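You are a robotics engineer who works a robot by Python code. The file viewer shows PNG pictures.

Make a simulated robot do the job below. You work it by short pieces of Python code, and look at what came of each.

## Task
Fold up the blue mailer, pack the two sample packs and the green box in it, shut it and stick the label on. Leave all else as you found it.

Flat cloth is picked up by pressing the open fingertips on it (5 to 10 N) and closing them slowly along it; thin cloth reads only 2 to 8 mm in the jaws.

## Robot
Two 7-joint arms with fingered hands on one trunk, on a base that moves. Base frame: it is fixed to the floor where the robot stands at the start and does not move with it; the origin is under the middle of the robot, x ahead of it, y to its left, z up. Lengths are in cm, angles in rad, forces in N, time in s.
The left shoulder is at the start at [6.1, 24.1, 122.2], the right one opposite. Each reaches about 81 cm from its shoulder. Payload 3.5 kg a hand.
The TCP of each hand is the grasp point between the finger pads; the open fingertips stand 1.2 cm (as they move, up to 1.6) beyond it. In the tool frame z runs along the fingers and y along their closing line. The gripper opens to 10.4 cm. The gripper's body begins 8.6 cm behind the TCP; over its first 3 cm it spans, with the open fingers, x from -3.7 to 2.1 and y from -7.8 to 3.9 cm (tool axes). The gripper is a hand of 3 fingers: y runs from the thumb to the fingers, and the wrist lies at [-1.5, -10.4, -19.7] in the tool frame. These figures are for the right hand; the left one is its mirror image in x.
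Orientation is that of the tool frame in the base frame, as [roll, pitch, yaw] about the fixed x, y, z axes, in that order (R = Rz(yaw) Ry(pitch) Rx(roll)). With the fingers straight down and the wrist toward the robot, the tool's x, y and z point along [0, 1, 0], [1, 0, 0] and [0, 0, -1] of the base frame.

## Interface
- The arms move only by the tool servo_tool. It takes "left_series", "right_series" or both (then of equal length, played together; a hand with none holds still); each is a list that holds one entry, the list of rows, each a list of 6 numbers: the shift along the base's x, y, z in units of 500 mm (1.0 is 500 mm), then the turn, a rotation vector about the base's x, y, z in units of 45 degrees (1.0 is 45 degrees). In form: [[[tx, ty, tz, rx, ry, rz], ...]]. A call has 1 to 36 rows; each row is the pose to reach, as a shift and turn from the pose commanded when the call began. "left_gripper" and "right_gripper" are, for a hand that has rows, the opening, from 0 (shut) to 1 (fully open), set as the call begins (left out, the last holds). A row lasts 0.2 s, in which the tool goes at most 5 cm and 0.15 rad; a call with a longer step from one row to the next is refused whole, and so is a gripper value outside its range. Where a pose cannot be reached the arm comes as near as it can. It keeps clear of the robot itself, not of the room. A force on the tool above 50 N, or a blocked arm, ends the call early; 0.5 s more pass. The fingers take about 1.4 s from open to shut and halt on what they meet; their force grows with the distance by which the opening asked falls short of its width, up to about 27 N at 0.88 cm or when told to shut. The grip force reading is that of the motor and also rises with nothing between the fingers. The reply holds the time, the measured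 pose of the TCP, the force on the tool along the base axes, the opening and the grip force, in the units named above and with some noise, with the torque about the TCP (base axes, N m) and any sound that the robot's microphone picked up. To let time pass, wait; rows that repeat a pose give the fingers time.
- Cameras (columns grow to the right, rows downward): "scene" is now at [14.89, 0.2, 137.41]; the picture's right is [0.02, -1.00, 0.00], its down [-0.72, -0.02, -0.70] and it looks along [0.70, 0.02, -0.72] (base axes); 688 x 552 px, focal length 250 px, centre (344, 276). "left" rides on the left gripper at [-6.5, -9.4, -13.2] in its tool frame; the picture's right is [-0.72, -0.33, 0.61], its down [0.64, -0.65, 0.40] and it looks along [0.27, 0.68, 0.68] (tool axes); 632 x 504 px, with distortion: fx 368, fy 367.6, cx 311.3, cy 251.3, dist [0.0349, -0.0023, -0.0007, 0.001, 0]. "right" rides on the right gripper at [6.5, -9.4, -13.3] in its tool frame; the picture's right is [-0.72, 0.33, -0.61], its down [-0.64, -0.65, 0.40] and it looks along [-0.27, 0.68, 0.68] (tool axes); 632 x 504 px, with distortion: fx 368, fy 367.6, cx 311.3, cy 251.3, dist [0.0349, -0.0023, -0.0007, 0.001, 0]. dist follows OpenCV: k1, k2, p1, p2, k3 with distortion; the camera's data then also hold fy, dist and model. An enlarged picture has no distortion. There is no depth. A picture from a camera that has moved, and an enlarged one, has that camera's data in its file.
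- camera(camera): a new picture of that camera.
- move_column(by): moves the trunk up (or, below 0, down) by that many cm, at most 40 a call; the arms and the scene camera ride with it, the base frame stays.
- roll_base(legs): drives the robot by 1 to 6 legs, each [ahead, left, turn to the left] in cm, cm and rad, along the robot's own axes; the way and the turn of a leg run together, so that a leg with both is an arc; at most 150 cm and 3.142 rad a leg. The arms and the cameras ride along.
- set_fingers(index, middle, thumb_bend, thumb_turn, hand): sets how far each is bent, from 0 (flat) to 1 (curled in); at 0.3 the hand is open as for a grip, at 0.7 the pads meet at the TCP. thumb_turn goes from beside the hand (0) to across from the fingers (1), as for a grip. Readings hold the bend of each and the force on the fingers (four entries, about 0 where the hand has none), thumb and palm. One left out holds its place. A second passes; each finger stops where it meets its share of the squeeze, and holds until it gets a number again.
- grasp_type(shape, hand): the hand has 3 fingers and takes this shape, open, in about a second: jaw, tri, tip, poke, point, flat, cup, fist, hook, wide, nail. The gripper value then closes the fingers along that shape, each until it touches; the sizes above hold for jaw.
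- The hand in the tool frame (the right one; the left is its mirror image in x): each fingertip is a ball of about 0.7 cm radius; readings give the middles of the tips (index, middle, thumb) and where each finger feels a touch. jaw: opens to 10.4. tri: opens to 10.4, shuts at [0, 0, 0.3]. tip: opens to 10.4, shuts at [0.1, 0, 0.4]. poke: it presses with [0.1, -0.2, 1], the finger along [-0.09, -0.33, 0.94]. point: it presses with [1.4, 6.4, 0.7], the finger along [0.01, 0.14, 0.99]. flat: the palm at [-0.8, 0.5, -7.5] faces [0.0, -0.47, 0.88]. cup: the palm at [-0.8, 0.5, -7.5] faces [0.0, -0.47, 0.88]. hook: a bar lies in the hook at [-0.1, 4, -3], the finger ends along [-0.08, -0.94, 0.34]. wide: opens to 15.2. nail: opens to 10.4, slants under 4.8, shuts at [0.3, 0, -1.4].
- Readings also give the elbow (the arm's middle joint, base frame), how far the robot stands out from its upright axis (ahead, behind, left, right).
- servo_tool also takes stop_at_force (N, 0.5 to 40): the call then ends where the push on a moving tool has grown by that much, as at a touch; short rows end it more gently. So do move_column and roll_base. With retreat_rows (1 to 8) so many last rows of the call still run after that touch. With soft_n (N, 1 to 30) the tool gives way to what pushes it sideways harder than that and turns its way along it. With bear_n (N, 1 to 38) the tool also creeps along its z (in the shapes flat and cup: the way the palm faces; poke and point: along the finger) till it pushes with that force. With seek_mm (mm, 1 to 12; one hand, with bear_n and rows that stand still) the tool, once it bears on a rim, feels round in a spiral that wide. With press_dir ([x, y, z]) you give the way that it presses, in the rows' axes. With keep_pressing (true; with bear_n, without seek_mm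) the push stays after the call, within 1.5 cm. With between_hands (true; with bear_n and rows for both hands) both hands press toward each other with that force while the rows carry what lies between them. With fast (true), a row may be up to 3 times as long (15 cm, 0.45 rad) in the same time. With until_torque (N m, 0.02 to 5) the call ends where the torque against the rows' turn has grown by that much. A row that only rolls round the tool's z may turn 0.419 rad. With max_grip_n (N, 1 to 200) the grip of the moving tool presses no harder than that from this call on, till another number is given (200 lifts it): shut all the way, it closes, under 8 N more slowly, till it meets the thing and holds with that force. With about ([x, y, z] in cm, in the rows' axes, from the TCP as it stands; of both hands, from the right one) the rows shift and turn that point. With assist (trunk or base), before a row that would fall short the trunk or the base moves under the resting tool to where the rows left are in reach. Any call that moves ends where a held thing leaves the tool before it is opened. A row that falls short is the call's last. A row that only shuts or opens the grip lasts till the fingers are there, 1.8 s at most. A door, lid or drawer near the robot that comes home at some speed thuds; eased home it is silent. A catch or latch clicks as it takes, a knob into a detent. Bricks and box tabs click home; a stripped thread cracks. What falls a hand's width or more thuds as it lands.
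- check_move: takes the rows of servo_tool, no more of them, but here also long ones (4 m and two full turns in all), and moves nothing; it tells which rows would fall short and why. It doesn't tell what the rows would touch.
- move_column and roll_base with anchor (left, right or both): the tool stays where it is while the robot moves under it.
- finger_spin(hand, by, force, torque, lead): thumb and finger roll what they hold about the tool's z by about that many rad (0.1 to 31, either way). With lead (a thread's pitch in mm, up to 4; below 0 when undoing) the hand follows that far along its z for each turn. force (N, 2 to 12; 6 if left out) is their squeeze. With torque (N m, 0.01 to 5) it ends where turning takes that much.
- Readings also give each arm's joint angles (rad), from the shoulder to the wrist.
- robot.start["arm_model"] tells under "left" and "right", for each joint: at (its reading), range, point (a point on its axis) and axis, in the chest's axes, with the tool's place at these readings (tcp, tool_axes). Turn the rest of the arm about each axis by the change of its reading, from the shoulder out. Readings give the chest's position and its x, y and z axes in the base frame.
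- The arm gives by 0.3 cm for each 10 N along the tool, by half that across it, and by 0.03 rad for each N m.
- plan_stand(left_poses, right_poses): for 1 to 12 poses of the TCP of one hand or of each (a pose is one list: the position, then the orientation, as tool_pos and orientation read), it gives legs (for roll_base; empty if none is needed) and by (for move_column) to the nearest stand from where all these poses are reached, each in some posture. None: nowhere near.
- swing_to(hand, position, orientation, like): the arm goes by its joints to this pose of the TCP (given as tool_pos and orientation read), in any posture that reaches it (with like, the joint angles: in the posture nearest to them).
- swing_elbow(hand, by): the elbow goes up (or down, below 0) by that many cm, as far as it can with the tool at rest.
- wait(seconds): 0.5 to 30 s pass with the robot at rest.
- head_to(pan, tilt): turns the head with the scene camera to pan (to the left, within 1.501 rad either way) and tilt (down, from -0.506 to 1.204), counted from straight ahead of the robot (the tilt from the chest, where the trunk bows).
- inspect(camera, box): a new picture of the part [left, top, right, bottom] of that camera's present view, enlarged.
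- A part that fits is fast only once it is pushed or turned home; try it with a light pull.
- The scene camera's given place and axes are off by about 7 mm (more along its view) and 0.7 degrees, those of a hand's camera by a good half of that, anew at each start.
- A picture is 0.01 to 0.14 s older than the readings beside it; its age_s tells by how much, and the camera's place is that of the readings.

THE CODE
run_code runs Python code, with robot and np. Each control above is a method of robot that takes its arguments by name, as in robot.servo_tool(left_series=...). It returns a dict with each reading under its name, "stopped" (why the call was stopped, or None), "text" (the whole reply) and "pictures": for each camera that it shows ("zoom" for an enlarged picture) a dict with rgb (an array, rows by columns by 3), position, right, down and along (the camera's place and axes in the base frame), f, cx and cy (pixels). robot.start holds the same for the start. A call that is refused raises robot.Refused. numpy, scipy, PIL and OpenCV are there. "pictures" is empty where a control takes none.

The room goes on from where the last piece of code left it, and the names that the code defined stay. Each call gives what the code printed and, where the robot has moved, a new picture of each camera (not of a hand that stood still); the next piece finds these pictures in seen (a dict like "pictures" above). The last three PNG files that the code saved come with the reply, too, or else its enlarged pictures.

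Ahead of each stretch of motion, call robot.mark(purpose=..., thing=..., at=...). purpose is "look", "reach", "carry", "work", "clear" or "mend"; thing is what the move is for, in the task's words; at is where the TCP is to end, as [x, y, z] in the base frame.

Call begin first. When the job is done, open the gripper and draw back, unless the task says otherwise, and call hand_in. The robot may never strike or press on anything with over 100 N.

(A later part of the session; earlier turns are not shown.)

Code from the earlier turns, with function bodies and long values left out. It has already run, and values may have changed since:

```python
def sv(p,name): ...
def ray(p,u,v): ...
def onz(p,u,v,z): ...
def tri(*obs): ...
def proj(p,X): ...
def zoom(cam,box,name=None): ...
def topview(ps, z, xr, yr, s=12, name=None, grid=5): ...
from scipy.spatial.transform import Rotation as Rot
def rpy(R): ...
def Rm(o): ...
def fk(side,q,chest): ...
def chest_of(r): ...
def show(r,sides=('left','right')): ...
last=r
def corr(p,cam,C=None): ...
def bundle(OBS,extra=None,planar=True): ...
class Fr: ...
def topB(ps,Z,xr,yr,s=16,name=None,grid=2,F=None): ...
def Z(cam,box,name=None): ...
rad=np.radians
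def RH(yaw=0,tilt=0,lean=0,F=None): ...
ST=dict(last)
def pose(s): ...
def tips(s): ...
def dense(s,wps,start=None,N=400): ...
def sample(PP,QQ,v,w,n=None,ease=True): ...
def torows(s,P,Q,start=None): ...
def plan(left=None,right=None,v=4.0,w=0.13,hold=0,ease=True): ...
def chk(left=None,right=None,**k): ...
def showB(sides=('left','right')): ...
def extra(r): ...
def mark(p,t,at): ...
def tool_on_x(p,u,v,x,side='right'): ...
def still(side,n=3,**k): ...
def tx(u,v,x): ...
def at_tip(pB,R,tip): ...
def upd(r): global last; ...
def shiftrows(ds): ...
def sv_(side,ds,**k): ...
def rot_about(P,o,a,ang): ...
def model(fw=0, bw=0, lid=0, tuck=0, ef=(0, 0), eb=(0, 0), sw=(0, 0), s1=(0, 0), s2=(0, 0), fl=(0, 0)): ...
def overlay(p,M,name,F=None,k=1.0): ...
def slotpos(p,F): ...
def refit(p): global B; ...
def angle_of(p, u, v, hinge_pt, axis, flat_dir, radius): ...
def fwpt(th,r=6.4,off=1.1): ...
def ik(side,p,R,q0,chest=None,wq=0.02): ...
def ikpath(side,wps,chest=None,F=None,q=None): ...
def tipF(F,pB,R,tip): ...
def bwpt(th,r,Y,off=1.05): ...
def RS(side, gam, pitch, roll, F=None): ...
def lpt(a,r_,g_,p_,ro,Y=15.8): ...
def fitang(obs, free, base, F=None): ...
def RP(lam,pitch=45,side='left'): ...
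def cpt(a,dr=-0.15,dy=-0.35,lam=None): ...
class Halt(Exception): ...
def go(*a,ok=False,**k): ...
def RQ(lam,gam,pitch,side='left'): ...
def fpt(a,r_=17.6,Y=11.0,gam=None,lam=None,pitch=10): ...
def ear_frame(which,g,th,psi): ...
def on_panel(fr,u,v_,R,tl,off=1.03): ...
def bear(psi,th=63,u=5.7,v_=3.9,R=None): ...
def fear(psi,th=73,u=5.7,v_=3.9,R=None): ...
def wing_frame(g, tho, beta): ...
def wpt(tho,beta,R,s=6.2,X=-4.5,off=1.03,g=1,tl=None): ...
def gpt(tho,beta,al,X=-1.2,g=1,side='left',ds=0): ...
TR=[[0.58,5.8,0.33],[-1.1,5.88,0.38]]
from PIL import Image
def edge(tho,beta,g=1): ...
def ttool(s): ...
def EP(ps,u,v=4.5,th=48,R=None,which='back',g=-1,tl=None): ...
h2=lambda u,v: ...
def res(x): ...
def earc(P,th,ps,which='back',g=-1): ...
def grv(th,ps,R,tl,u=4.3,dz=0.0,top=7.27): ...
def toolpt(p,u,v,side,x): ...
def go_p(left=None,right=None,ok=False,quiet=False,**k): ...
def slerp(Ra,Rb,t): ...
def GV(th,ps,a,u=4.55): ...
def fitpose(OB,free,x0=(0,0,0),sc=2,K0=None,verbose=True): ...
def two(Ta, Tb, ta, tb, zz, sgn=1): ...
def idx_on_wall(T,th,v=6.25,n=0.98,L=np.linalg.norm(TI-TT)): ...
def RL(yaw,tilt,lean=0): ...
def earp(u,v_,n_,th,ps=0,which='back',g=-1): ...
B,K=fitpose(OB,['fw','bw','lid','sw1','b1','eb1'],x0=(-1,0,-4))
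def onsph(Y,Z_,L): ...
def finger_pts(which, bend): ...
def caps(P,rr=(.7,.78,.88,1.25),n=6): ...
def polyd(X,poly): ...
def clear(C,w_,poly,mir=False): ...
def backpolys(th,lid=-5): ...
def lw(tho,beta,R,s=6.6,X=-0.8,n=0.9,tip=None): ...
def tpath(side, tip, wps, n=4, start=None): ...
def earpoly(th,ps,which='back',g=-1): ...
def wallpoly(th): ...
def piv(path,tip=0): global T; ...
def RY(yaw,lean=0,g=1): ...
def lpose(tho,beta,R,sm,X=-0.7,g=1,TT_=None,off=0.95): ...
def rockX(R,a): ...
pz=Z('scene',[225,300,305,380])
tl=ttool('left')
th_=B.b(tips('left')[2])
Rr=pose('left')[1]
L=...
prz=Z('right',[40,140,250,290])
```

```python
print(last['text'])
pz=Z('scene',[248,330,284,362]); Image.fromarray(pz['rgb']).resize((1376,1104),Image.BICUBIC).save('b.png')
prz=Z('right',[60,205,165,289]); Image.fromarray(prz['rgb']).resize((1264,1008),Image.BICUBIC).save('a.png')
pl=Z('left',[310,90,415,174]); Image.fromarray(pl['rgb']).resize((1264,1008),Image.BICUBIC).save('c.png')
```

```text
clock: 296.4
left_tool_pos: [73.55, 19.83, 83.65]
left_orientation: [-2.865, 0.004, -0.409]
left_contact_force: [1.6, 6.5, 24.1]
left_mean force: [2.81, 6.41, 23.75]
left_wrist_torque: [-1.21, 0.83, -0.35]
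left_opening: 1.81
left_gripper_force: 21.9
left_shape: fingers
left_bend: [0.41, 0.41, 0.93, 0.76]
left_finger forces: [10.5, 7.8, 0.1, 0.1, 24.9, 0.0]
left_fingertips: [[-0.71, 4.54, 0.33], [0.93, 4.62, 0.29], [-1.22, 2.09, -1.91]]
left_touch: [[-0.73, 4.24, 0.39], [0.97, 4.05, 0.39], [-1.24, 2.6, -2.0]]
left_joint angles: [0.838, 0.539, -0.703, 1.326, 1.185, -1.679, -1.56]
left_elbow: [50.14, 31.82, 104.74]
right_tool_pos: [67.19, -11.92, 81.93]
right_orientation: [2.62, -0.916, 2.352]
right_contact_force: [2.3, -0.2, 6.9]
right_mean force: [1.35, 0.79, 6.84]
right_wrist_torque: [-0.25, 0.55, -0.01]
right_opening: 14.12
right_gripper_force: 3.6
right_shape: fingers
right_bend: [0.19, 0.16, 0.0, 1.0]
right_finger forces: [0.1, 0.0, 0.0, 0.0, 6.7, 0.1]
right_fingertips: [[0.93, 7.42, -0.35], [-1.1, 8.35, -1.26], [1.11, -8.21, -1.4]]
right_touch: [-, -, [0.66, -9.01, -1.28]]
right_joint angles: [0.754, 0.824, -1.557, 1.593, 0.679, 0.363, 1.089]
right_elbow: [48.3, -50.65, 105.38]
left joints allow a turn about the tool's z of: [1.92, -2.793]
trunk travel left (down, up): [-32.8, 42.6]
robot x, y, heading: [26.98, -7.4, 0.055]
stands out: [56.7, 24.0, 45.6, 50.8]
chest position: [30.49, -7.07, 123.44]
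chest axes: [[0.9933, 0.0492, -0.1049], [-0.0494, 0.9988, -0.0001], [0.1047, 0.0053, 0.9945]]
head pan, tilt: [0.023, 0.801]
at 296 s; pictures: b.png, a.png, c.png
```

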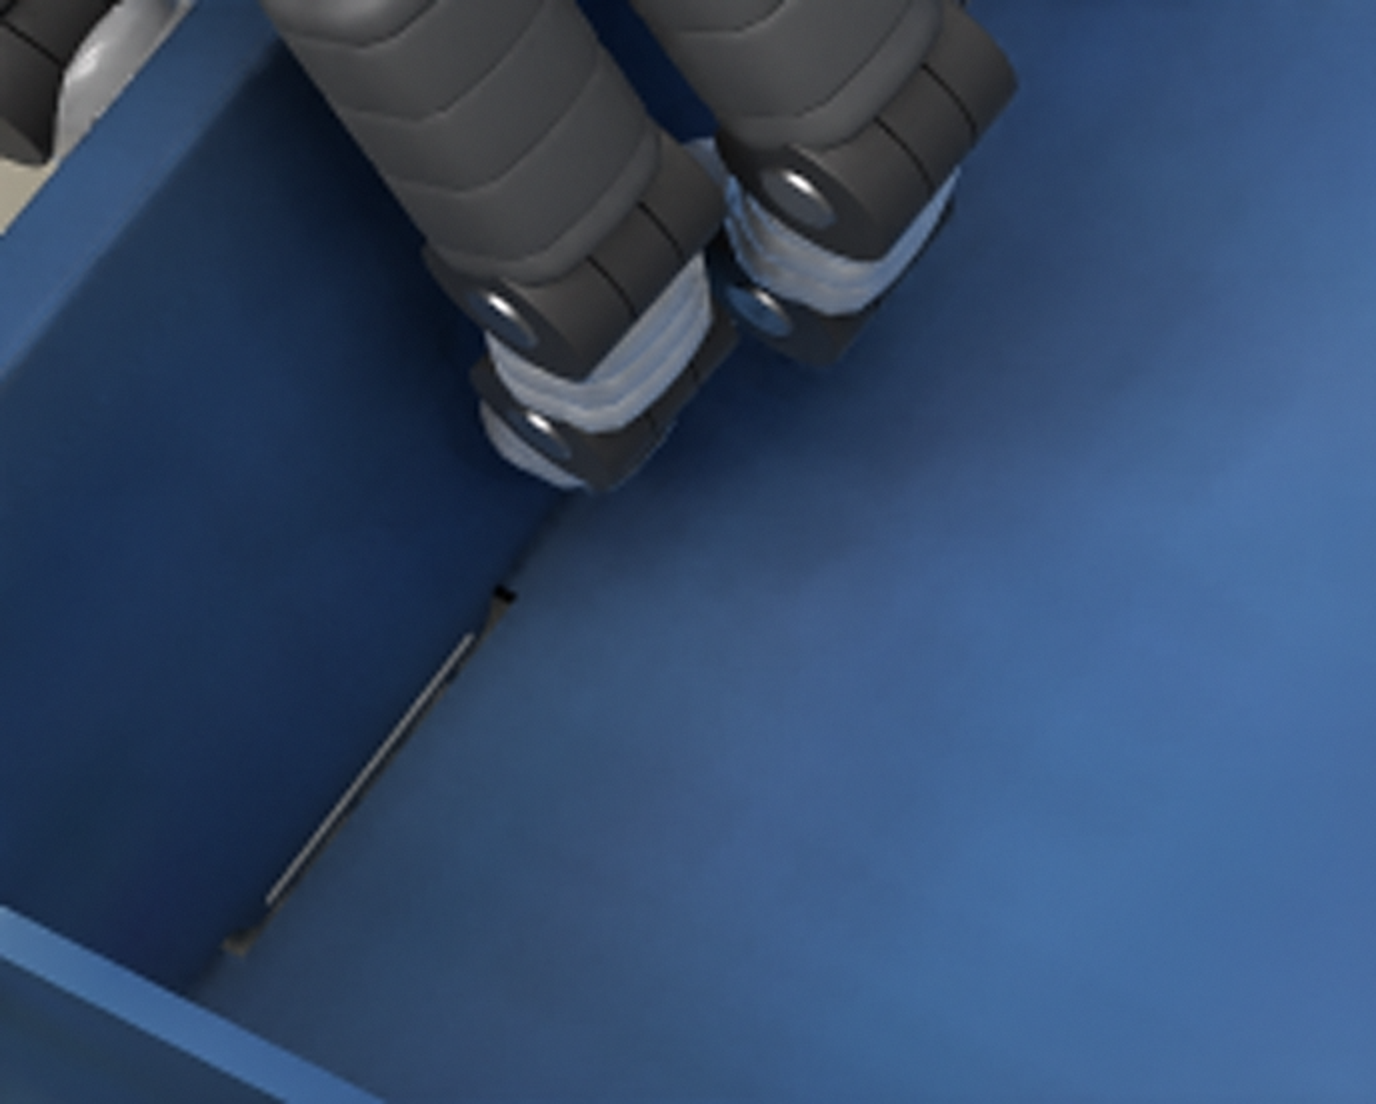

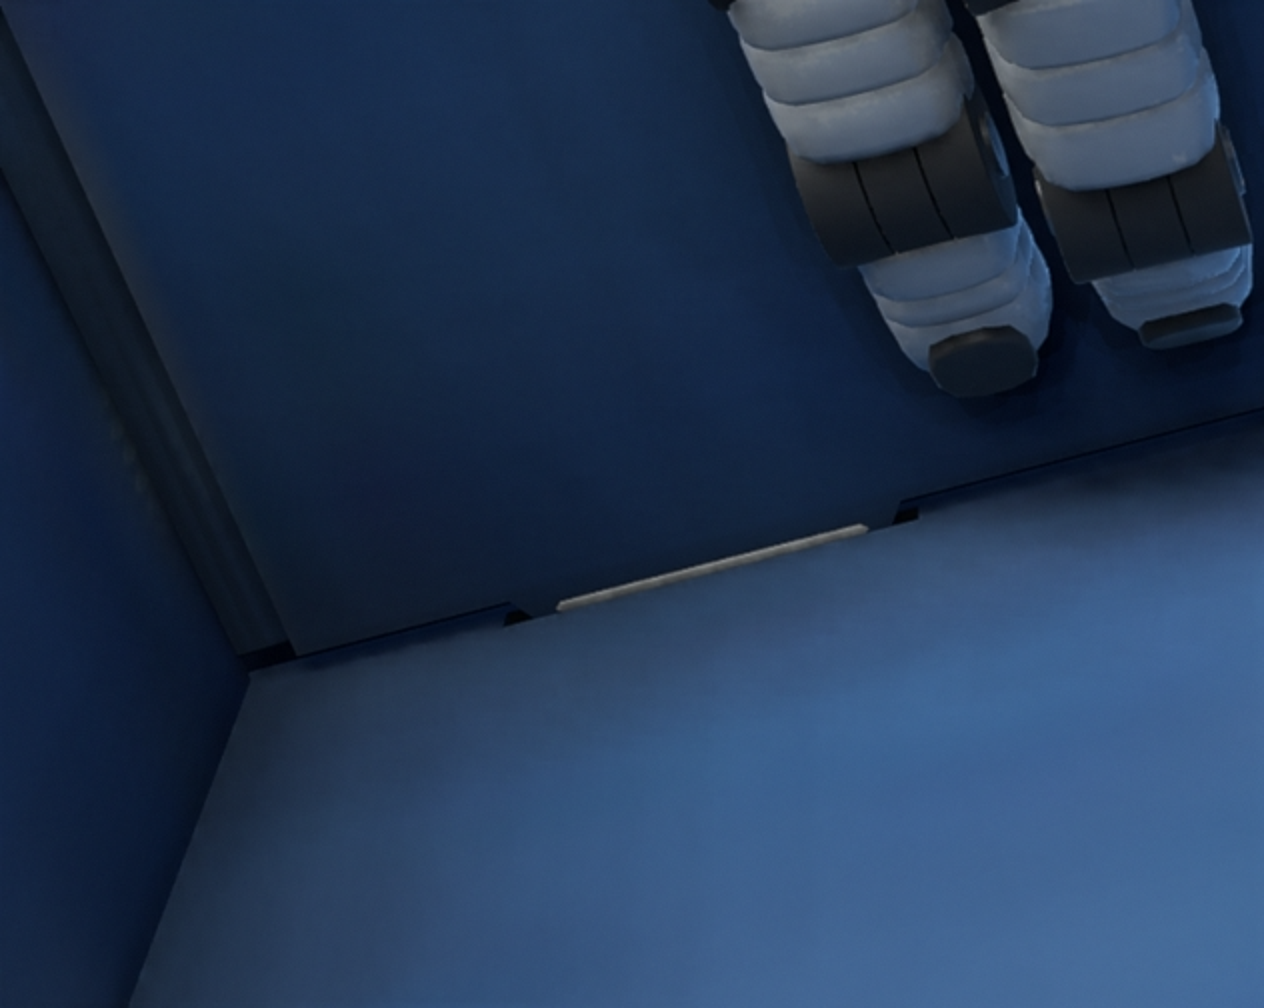

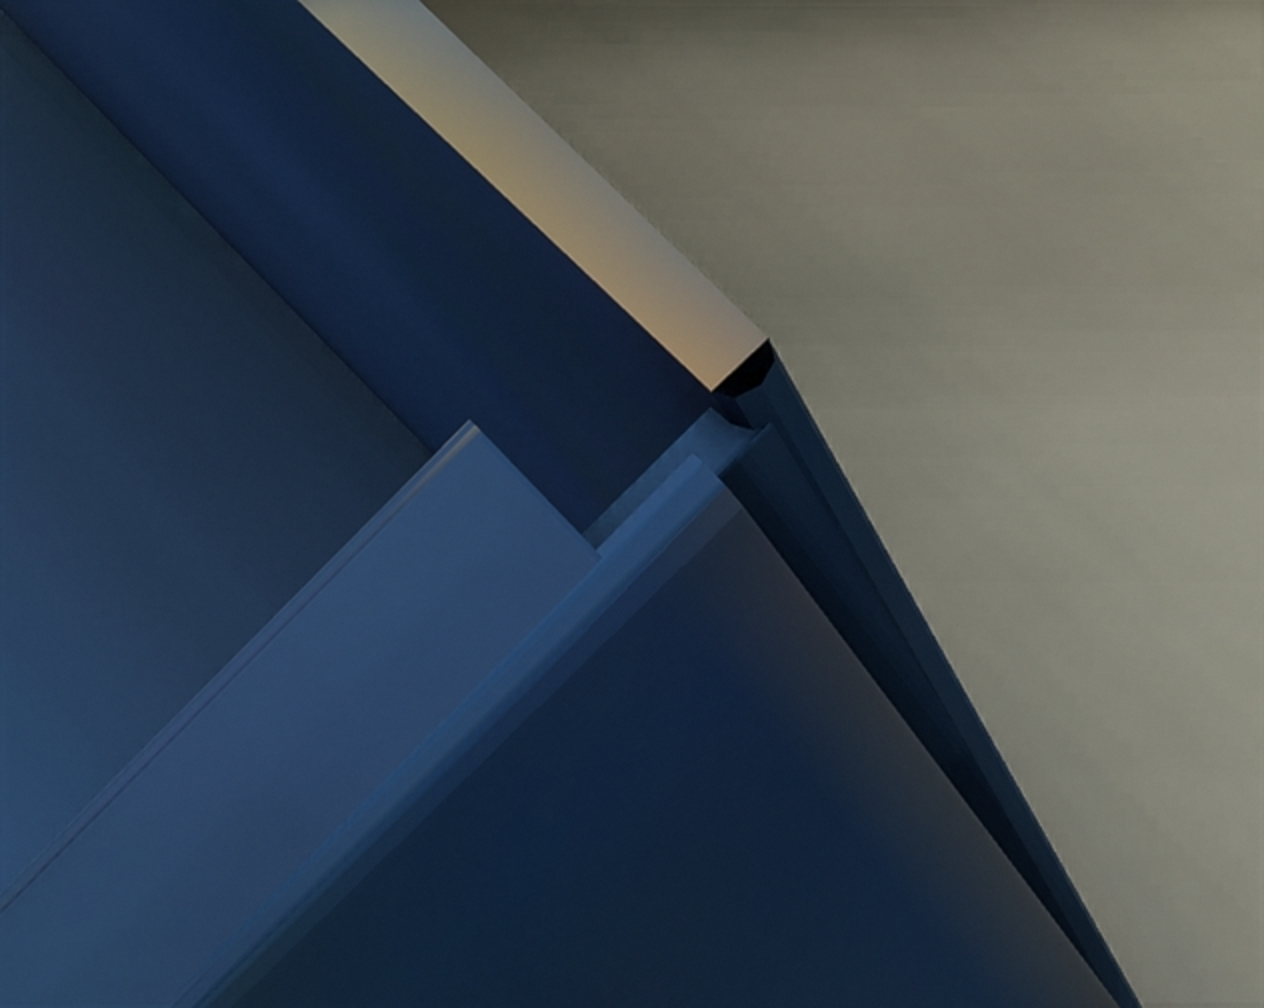

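```python
ps=Z('scene',[190,225,430,417]); refit(ps)
pz=Z('scene',[225,300,305,380]); K.update(sw=[0,90],s1=[0,90],s2=[0,90],fw=88,bw=88); overlay(pz,model(**K),'b.png',k=2)
for nm,a,b in(('inner top front',(298,688),(471,422)),('outer top front',(246,694),(735,490))):
    r_=tri((pz,*h2(*a)),(pl,*h2(*b))); print(nm,B.b(r_[0]).round(2),r_[1])
showB()
```

```text
slots [(0, -1), (0, 1)] shift [-0.08  0.2 ] deg 0.6756663734850367 res 0.003808885615055324
[68.4   4.53 80.3 ] -21.383980652424984
inner top front [-7.8  12.12  7.41] [0.13, 0.13]
outer top front [-8.22 12.93  7.24] [0.15, 0.15]
left B [-0.78 16.13  3.35] tips [[-1.65, 11.88, 1.8], [-0.02, 11.73, 1.81], [-2.09, 13.64, 4.62]] F [1.6, 6.5, 24.1] open 1.81 g 21.9 ff [10.5, 7.8, 0.1, 0.1, 24.9, 0.0] elb [50.14, 31.82, 104.74] q [0.838, 0.539, -0.703, 1.326, 1.185, -1.679, -1.56]
right B [  4.87 -15.76   1.63] tips [[9.79, -11.09, 4.8], [11.97, -11.67, 3.96], [-1.0, -21.71, 0.76]] F [2.3, -0.2, 6.9] open 14.12 g 3.6 ff [0.1, 0.0, 0.0, 0.0, 6.7, 0.1] elb [48.3, -50.65, 105.38] q [0.754, 0.824, -1.557, 1.593, 0.679, 0.363, 1.089]
at 296 s; pictures: b.png
```

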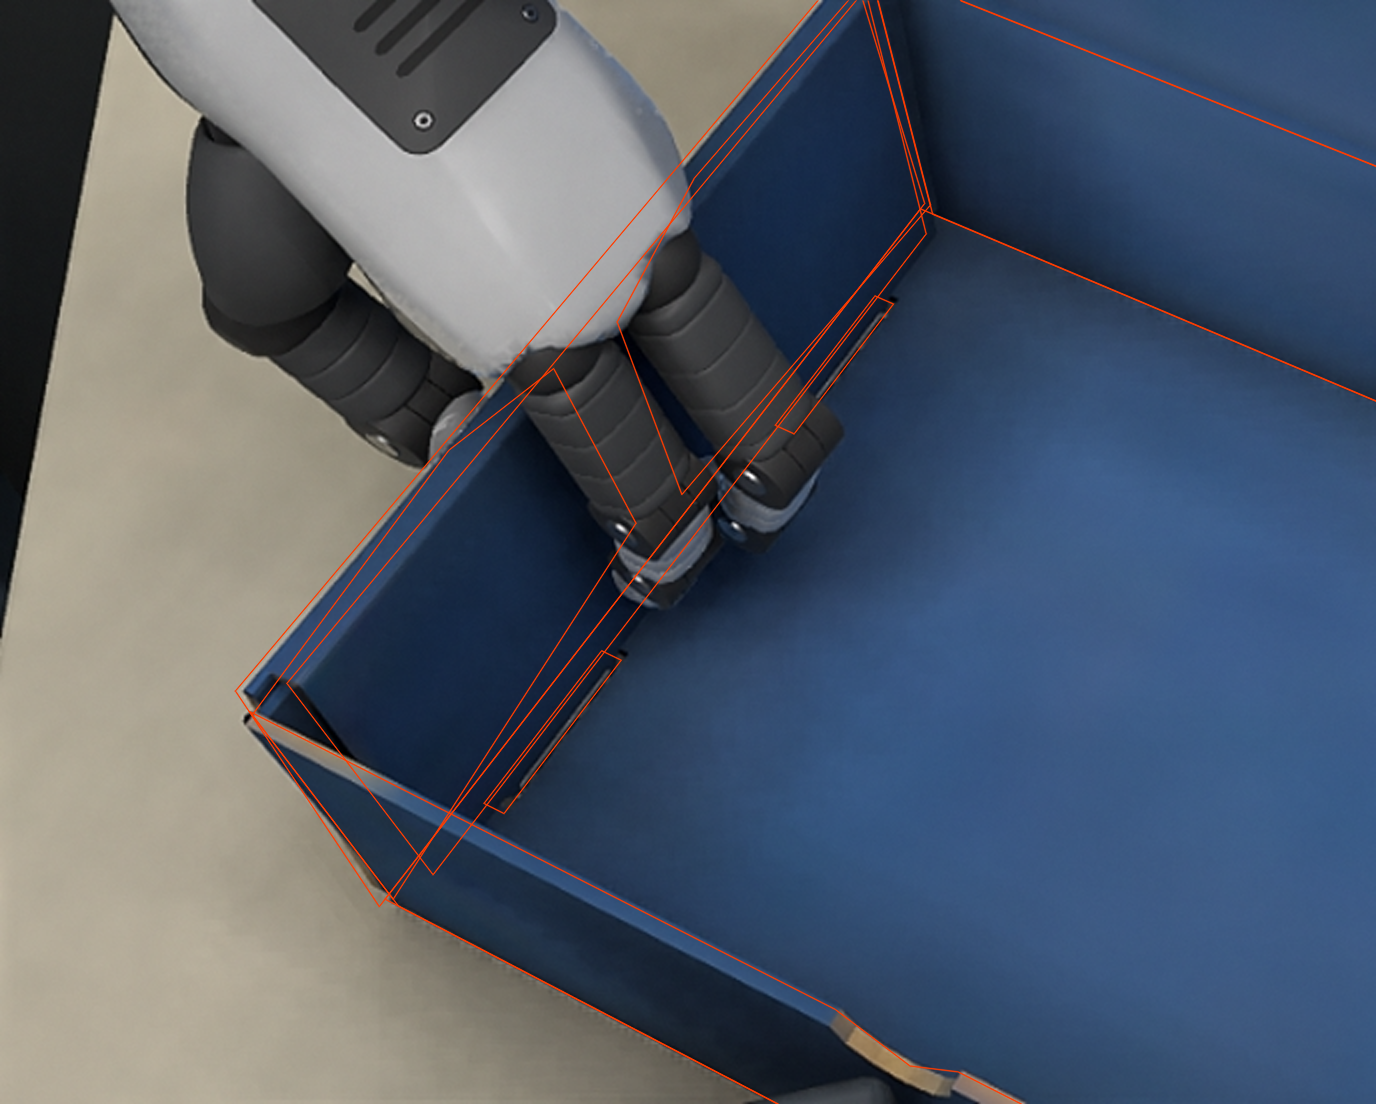

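```python
mark('reach','blue mailer: top of the left wall',pose('left')[0]+[0,0,2])
r=sv_('left',[[0,0,.4],[0,0,.8],[0,-.1,1.2],[0,-.2,1.6],[0,-.3,2.0],[0,-.35,2.3]],left_gripper=0.86); print(ST['left_fingertips'])
prz=Z('right',[40,140,250,290]); Image.fromarray(prz['rgb']).resize((1264,1008),Image.BICUBIC).save('a.png')
```

```text
> left joints allow a turn about the tool's z of: [2.094, -2.967]
left B [-0.81 15.77  4.63] tips [[-1.54, 10.35, 2.54], [-0.0, 10.3, 2.35], [-0.64, 20.77, 5.95]] F [0.0, -0.7, 0.2] open 9.68 g 0.1 ff [0.0, 0.1, 0.0, 0.0, 0.0, 0.0] elb [50.11, 32.05, 104.8] q [0.84, 0.55, -0.712, 1.407, 1.162, -1.703, -1.487]
touch None
[[-0.57, 5.82, 0.28], [0.97, 5.89, 0.45], [0.02, -5.16, 0.32]]
at 298 s; pictures: scene, left, a.png
```

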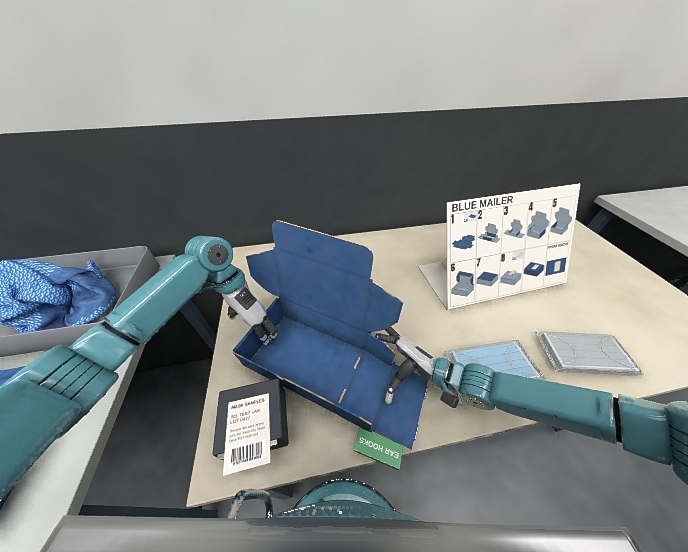

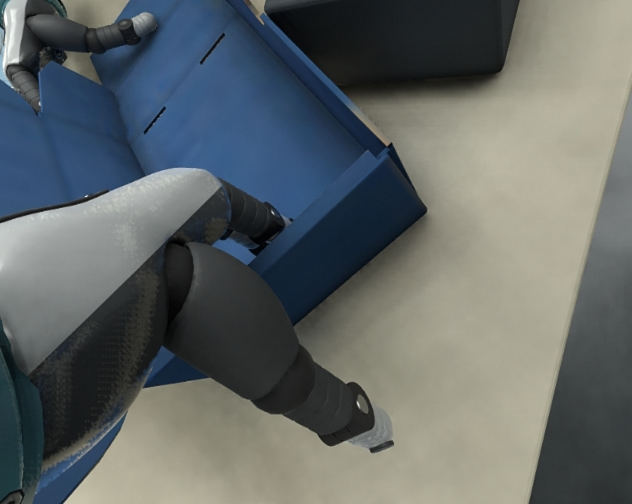

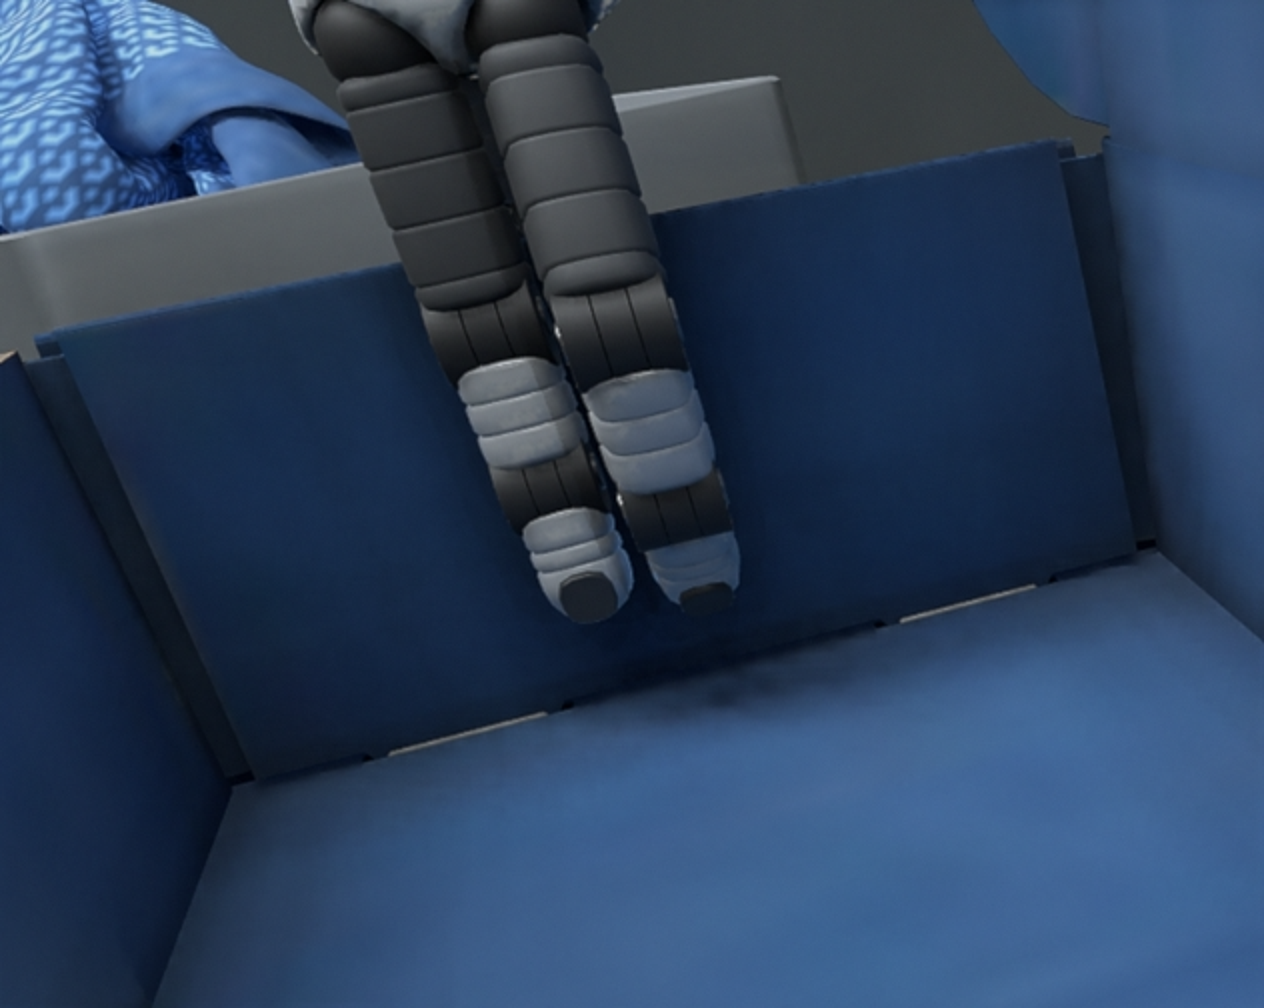

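```python
tl=ttool('left'); FM=(tl[0]+tl[1])/2
W=tpath('left',FM,[((-.6,10.4,7.2),RY(-90,-12)),((-.3,11.0,8.9),RY(-90,-8)),((-.1,12.35,9.0),RY(-90,-5))],n=1)
mark('reach','blue mailer: top of the left wall',W[-1][0])
r=go(left=W,v=2.5,w=.08)
mark('work','blue mailer: press the left wall down till the tabs click',W[-1][0]-[0,0,1])
r=sv_('left',[[0,0,-.3],[0,0,-.6],[0,0,-.8],[0,0,-.9]]+[[0,0,-.9]]*4,bear_n=25,press_dir=[0,0,-1]); print(ST['left_fingertips'])
prz=Z('right',[40,140,250,290]); Image.fromarray(prz['rgb']).resize((1264,1008),Image.BICUBIC).save('a.png')
```

```text
> left joints allow a turn about the tool's z of: [1.745, -3.665]
left B [-0.31 18.03 10.02] tips [[-0.87, 13.02, 9.19], [0.81, 12.88, 9.09], [-0.28, 23.31, 10.12]] F [-0.9, 0.7, -0.8] open 9.02 g 0.0 ff [0.0, 0.1, 0.1, 0.1, 0.0, 0.0] elb [51.6, 33.21, 107.69] q [0.948, 0.585, -0.623, 1.227, 1.414, -1.798, -1.595]
  > left joints allow a turn about the tool's z of: [1.745, -3.84]
  > heard: click, click
left B [-0.34 17.9   9.12] tips [[-0.99, 12.68, 8.46], [0.78, 12.82, 8.65], [-0.28, 23.18, 8.99]] F [-2.1, 5.4, 27.3] open 8.95 g 0.0 ff [0.2, 27.3, 0.0, 0.1, 0.0, 0.0] elb [51.34, 33.18, 107.28] q [0.937, 0.576, -0.609, 1.18, 1.435, -1.785, -1.648]
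touch [None, [0.66, 5.16, 1.07], None]
[[-0.63, 5.25, 0.43], [1.14, 5.09, 0.28], [0.03, -5.27, 0.35]]
at 302 s; pictures: scene, left, a.png
```

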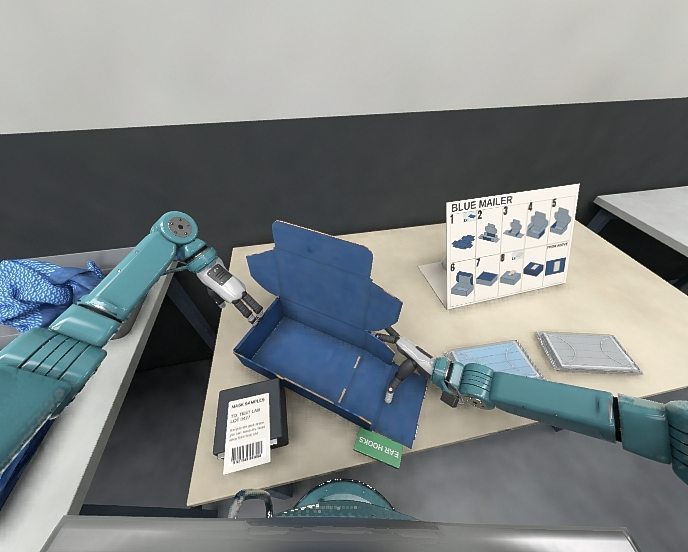

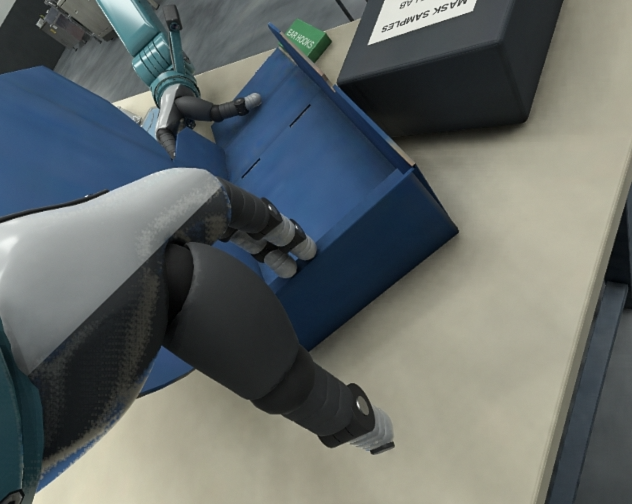

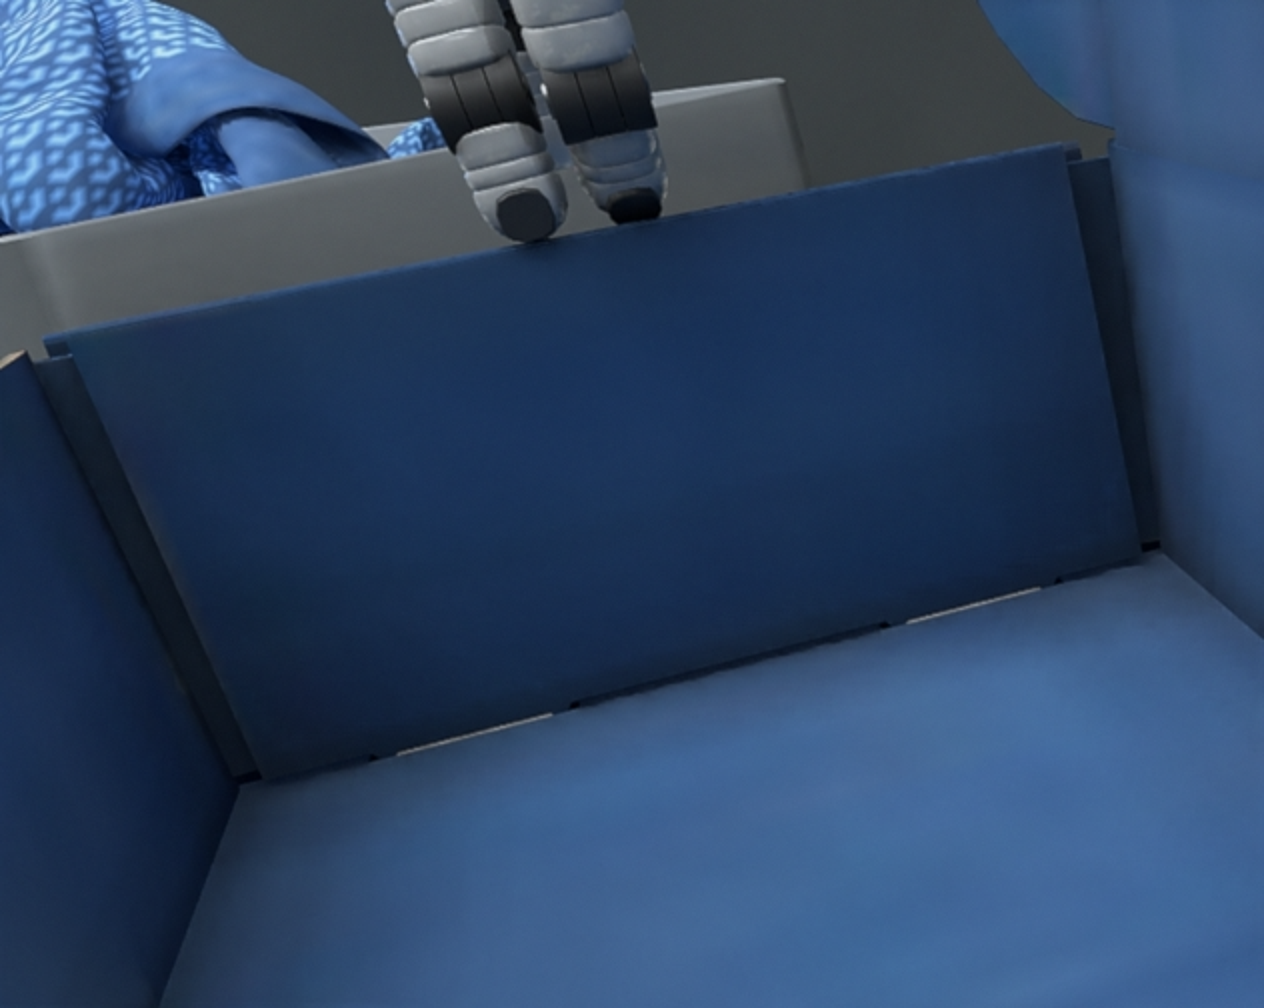

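```python
Pg=B.w([-.3,12.45,4.6])
mark('reach','blue mailer: left wall',Pg)
r=go(left=[(B.w([-.3,17.3,10.4]),RY(-90,-4)),(B.w([-.3,13.6,9.6]),RY(-90,-1)),(B.w([-.3,12.5,7]),RY(-90)),(Pg,RY(-90))],v=2.5)
r=still('left',7,left_gripper=0.0); print(ST['left_fingertips'],ST['left_touch'])
ps=corr(robot.camera(camera='scene')['pictures']['scene'],'scene')
pk=Z('scene',[430,310,660,410]); Image.fromarray(pk['rgb']).resize((1376,1104),Image.BICUBIC).save('a.png')
```

```text
  > left joints allow a turn about the tool's z of: [1.745, -3.491]
left B [-0.27 12.69  3.36] tips [[-0.91, 7.46, 2.67], [0.86, 7.48, 2.68], [-0.25, 17.97, 3.28]] F [-0.1, 0.7, -0.6] open 9.05 g 0.0 ff [0.0, 0.0, 0.0, 0.1, 0.0, 0.0] elb [50.35, 30.91, 104.47] q [0.831, 0.501, -0.661, 1.223, 1.36, -1.674, -1.588]
  > left joints allow a turn about the tool's z of: [1.745, -3.491]
left B [-0.2  12.66  3.31] tips [[-1.0, 11.77, 2.92], [0.89, 11.72, 2.9], [-0.3, 13.46, 3.09]] F [0.8, -0.5, 0.7] open 0.48 g 27.3 ff [18.1, 8.2, 0.0, 0.1, 26.0, 0.1] elb [50.69, 30.68, 104.28] q [0.834, 0.497, -0.66, 1.211, 1.363, -1.674, -1.59]
[[-0.8, 0.9, 0.36], [1.09, 0.96, 0.35], [-0.09, -0.79, 0.26]] [[-0.8, 0.56, 0.45], [1.06, 0.49, 0.32], [-0.1, -0.34, 0.19]]
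at 308 s; pictures: scene, left, a.png
```

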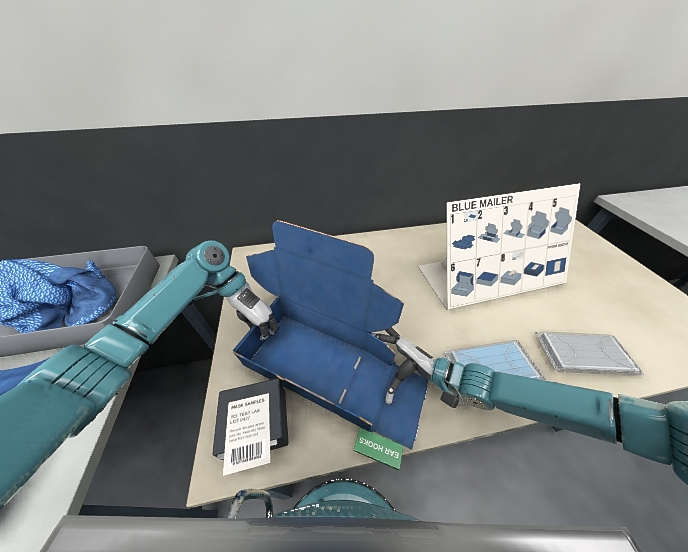

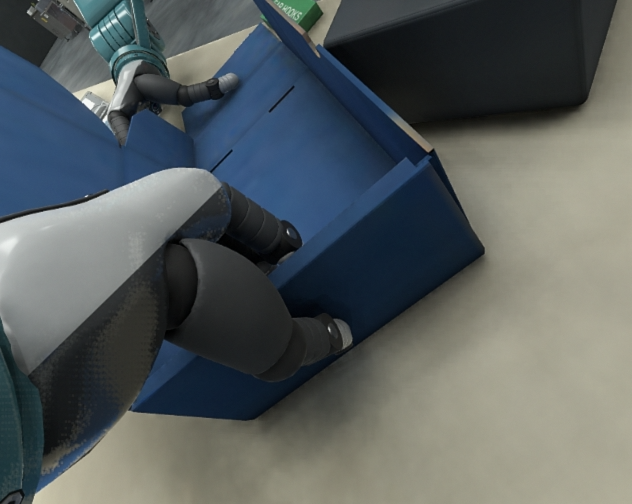

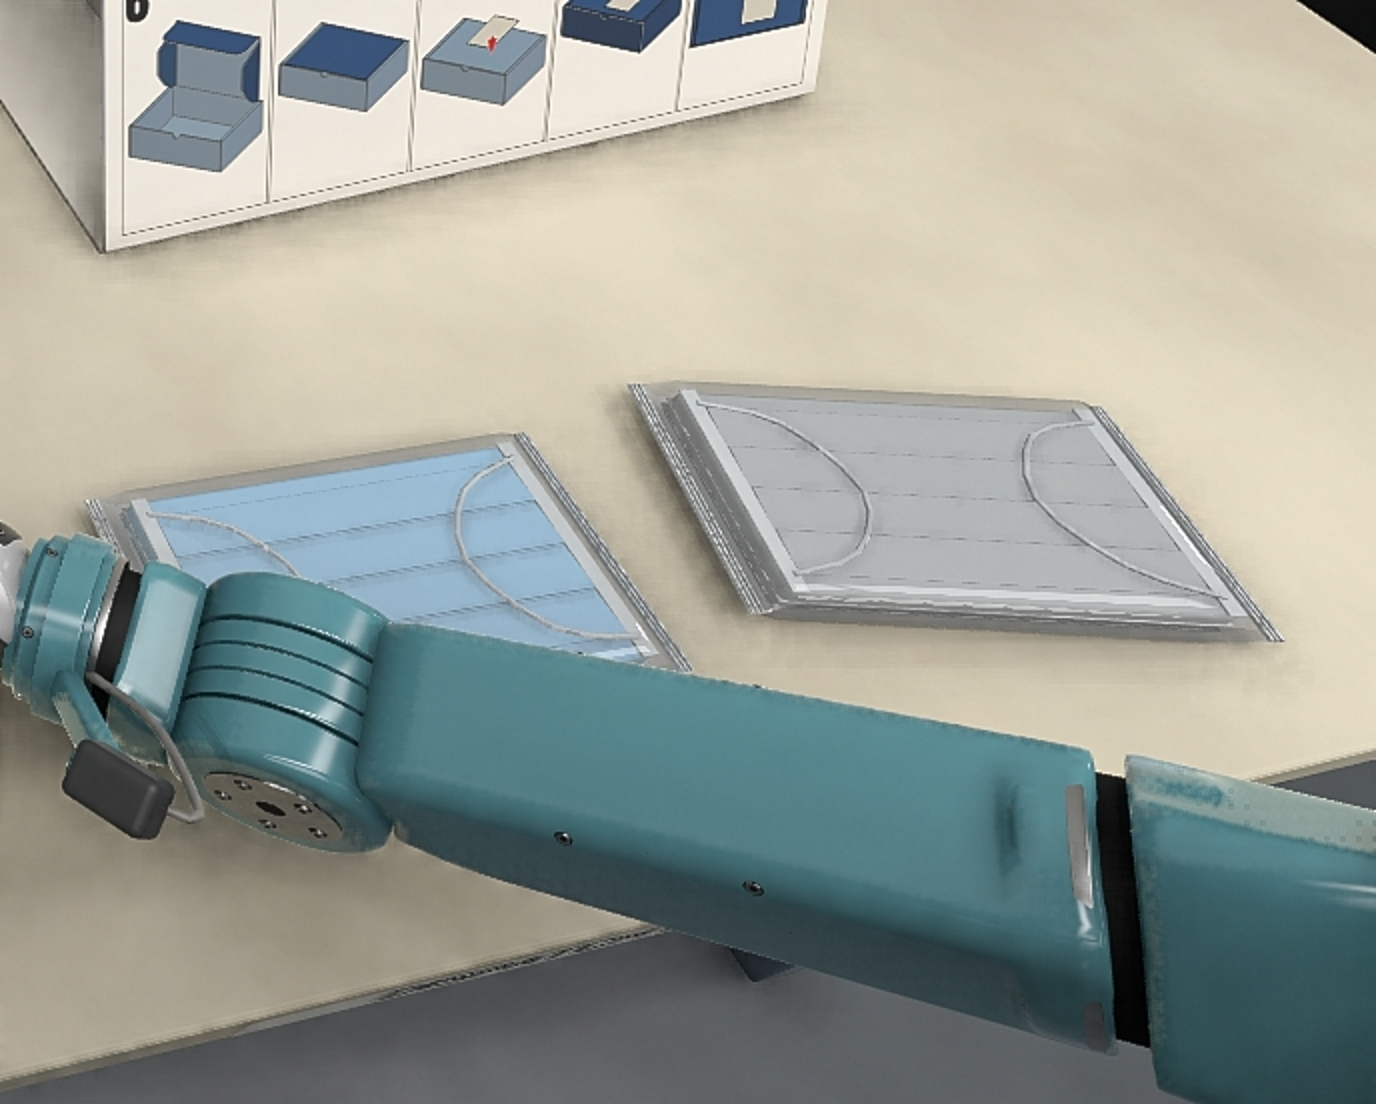

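```python
for nm,u,v in(('blue far left',85,500),('blue far right',522,434),('blue near right',692,670),('grey far left',630,385),('grey far right',1100,407),('grey near right',1284,640),('grey near left',757,614)): print(nm,onz(pk,*h2(u,v),80.7).round(1))
def cmd(s):
    p,R=pose(s); F=np.array(ST.get(s+'_contact_force')); F=F*(np.linalg.norm(F)>2.5); return p-F*[.02,.02,.045],R
def go2(left=None,right=None,v=4.0,w=0.13,hold=0,**k):
    # like go, for a move that starts under load and ends free
    D={s:dense(s,x) for s,x in(('left',left),('right',right)) if x}
    n=max(len(sample(*d,v,w)[0]) for d in D.values()); a={}
    for s,d in D.items():
        P,Q=sample(*d,v,w,n); off=pose(s)[0]-cmd(s)[0]; P=P+np.outer(np.clip(np.arange(1,n+1)/2,0,1),off)
        rows=torows(s,P,Q); a[s+'_series']=[rows+[rows[-1]]*hold]
    r=upd(robot.servo_tool(**a,**k)); extra(r); showB(list(D))
    if r.get('stopped'): raise Halt(r['stopped'])
    return r
p0,Rr=pose('right'); a=B.b(p0)
Rw=slerp(Rr,RS('right',0,25,40),.2)
mark('clear','blue mailer: back wall',B.w(a+[1.5,-11,3]))
r=go2(right=[(B.w(a+[.5,-2.5,.8]),Rr),(B.w(a+[1.5,-11,3]),Rw)],v=3)
def lerpF(F0,F1,t,piv=np.array([0,12.5,0])):
    c=F0.w(piv)*(1-t)+F1.w(piv)*t; h=F0.h*(1-t)+F1.h*t; o=c-Rot.from_euler('z',h).as_matrix()@piv; return Fr(o[0],o[1],h,F0.o[2])
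def carryF(w_,F0,F1): return (F1.w(F0.b(w_[0])),F1.R@F0.R.T@w_[1])
B2=Fr(72.5,2.5,rad(3),80.3); Re=RS('right',0,25,40); E0=EP(-4,6.3,4.3,87); Epre=(E0[0]-3.2*Re[:,2],Re)
pr0=pose('right'); Ls=[];Rs=[]
for t in(.25,.5,.75,1):
    F=lerpF(B,B2,t); Ls.append(carryF(pose('left'),B,F)); Rs.append(carryF((pr0[0]*(1-t)+Epre[0]*t,slerp(pr0[1],Re,t)),B,F))
    print(np.round([F.b(Rs[-1][0]+Rs[-1][1]@np.array(x)) for x in TR+[[0,-6,0]]],1).tolist())
chk(left=Ls,right=Rs,v=3,w=.1)
```

```text
blue far left [ 72.2 -30.   80.7]
blue far right [ 76.5 -49.6  80.7]
blue near right [ 66.5 -51.9  80.7]
grey far left [ 79.3 -55.4  80.7]
grey far right [ 79.5 -75.5  80.7]
grey near right [ 69.2 -75.7  80.7]
grey near left [ 68.9 -55.6  80.7]
  > right joints allow a turn about the tool's z of: [0.175, -6.283]
right B [  6.56 -26.85   4.63] tips [[12.83, -23.37, 6.56], [14.61, -24.22, 5.53], [-0.36, -31.83, 4.6]] F [-0.1, 0.4, -0.3] open 14.26 g 0.1 ff [0.0, 0.0, 0.0, 0.0, 0.0, 0.0] elb [42.49, -57.49, 110.78] q [0.625, 1.173, -1.482, 1.815, 0.827, 0.417, 1.143]
[[11.8, -22.9, 5.9], [12.0, -23.5, 4.4], [0.7, -27.0, 6.0]]
[[11.9, -22.3, 6.0], [11.7, -23.0, 4.4], [0.5, -24.1, 8.4]]
[[11.6, -21.8, 6.0], [10.9, -22.4, 4.6], [0.7, -21.3, 10.6]]
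[[10.8, -21.2, 6.2], [9.8, -21.7, 4.9], [1.4, -18.5, 12.8]]
10 rows: every row is in reach
left fingertips at the last pose, as now bent (base frame): [[70.6, 14.2, 83.2], [72.6, 14.2, 83.3], [71.3, 16.0, 83.5]]
right fingertips at the last pose, as now bent (base frame): [[85.8, -19.0, 85.9], [85.3, -20.7, 84.5], [73.4, -16.4, 95.5]]
at 310 s; pictures: scene, right
```

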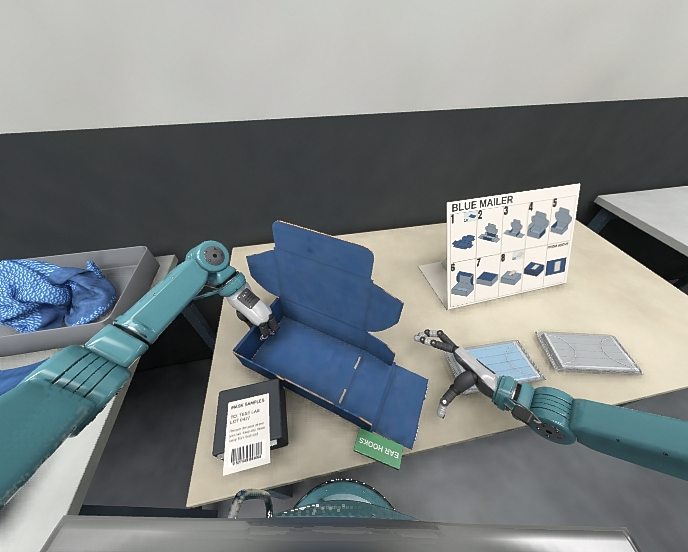

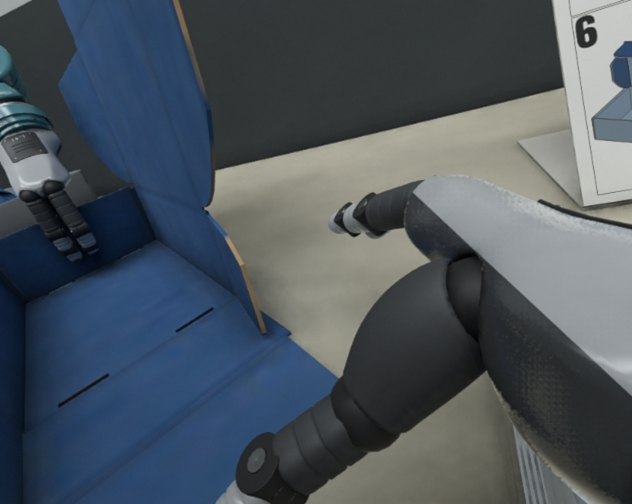

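```python
mark('carry','blue mailer: turn it square, clear of the green box',Ls[-1][0])
r=go(left=Ls,right=Rs,v=2.4,w=.09,right_gripper=0.69)
B=B2
ps=Z('scene',[200,190,460,400]); refit(ps); K.update(eb=[12,88],bw=87,fw=85,lid=0); overlay(ps,model(**K),'a.png',k=2); showB()
```

```text
> left joints allow a turn about the tool's z of: [2.269, -2.967]
  > right joints allow a turn about the tool's z of: [1.92, -1.92]
left B [-1.   10.89  3.45] tips [[-1.27, 9.91, 3.03], [0.38, 10.37, 3.01], [-1.42, 11.58, 3.22]] F [-0.1, 0.0, -0.3] open 0.44 g 27.1 ff [16.2, 10.1, 0.0, 0.0, 26.3, 0.0] elb [45.99, 32.99, 102.01] q [0.637, 0.578, -0.548, 1.508, 1.295, -1.47, -1.133]
right B [ 18.23 -16.28   9.25] tips [[23.08, -15.3, 6.14], [22.36, -16.14, 4.87], [13.38, -16.6, 12.75]] F [0.1, 0.4, 0.4] open 10.1 g 0.2 ff [0.0, 0.0, 0.1, 0.0, 0.1, 0.0] elb [53.23, -52.19, 112.65] q [1.159, 0.908, -1.539, 1.705, 1.241, -0.436, 1.798]
slots [(0, -1), (0, 1)] shift [-0.97 -0.09] deg -5.337185170802022 res 0.028765149281178903
[71.54  2.36 80.3 ] -2.3371851708020217
left B [-0.62 12.66  3.45] tips [[-1.2, 11.82, 3.03], [0.52, 11.72, 3.01], [-0.79, 13.44, 3.22]] F [-0.1, 0.0, -0.3] open 0.44 g 27.1 ff [16.2, 10.1, 0.0, 0.0, 26.3, 0.0] elb [45.99, 32.99, 102.01] q [0.637, 0.578, -0.548, 1.508, 1.295, -1.47, -1.133]
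right B [  8.69 -19.3    9.25] tips [[13.6, -19.96, 6.14], [12.65, -20.52, 4.87], [4.0, -18.02, 12.75]] F [0.1, 0.4, 0.4] open 10.1 g 0.2 ff [0.0, 0.0, 0.1, 0.0, 0.1, 0.0] elb [53.23, -52.19, 112.65] q [1.159, 0.908, -1.539, 1.705, 1.241, -0.436, 1.798]
at 313 s; pictures: scene, right, left, a.png
```

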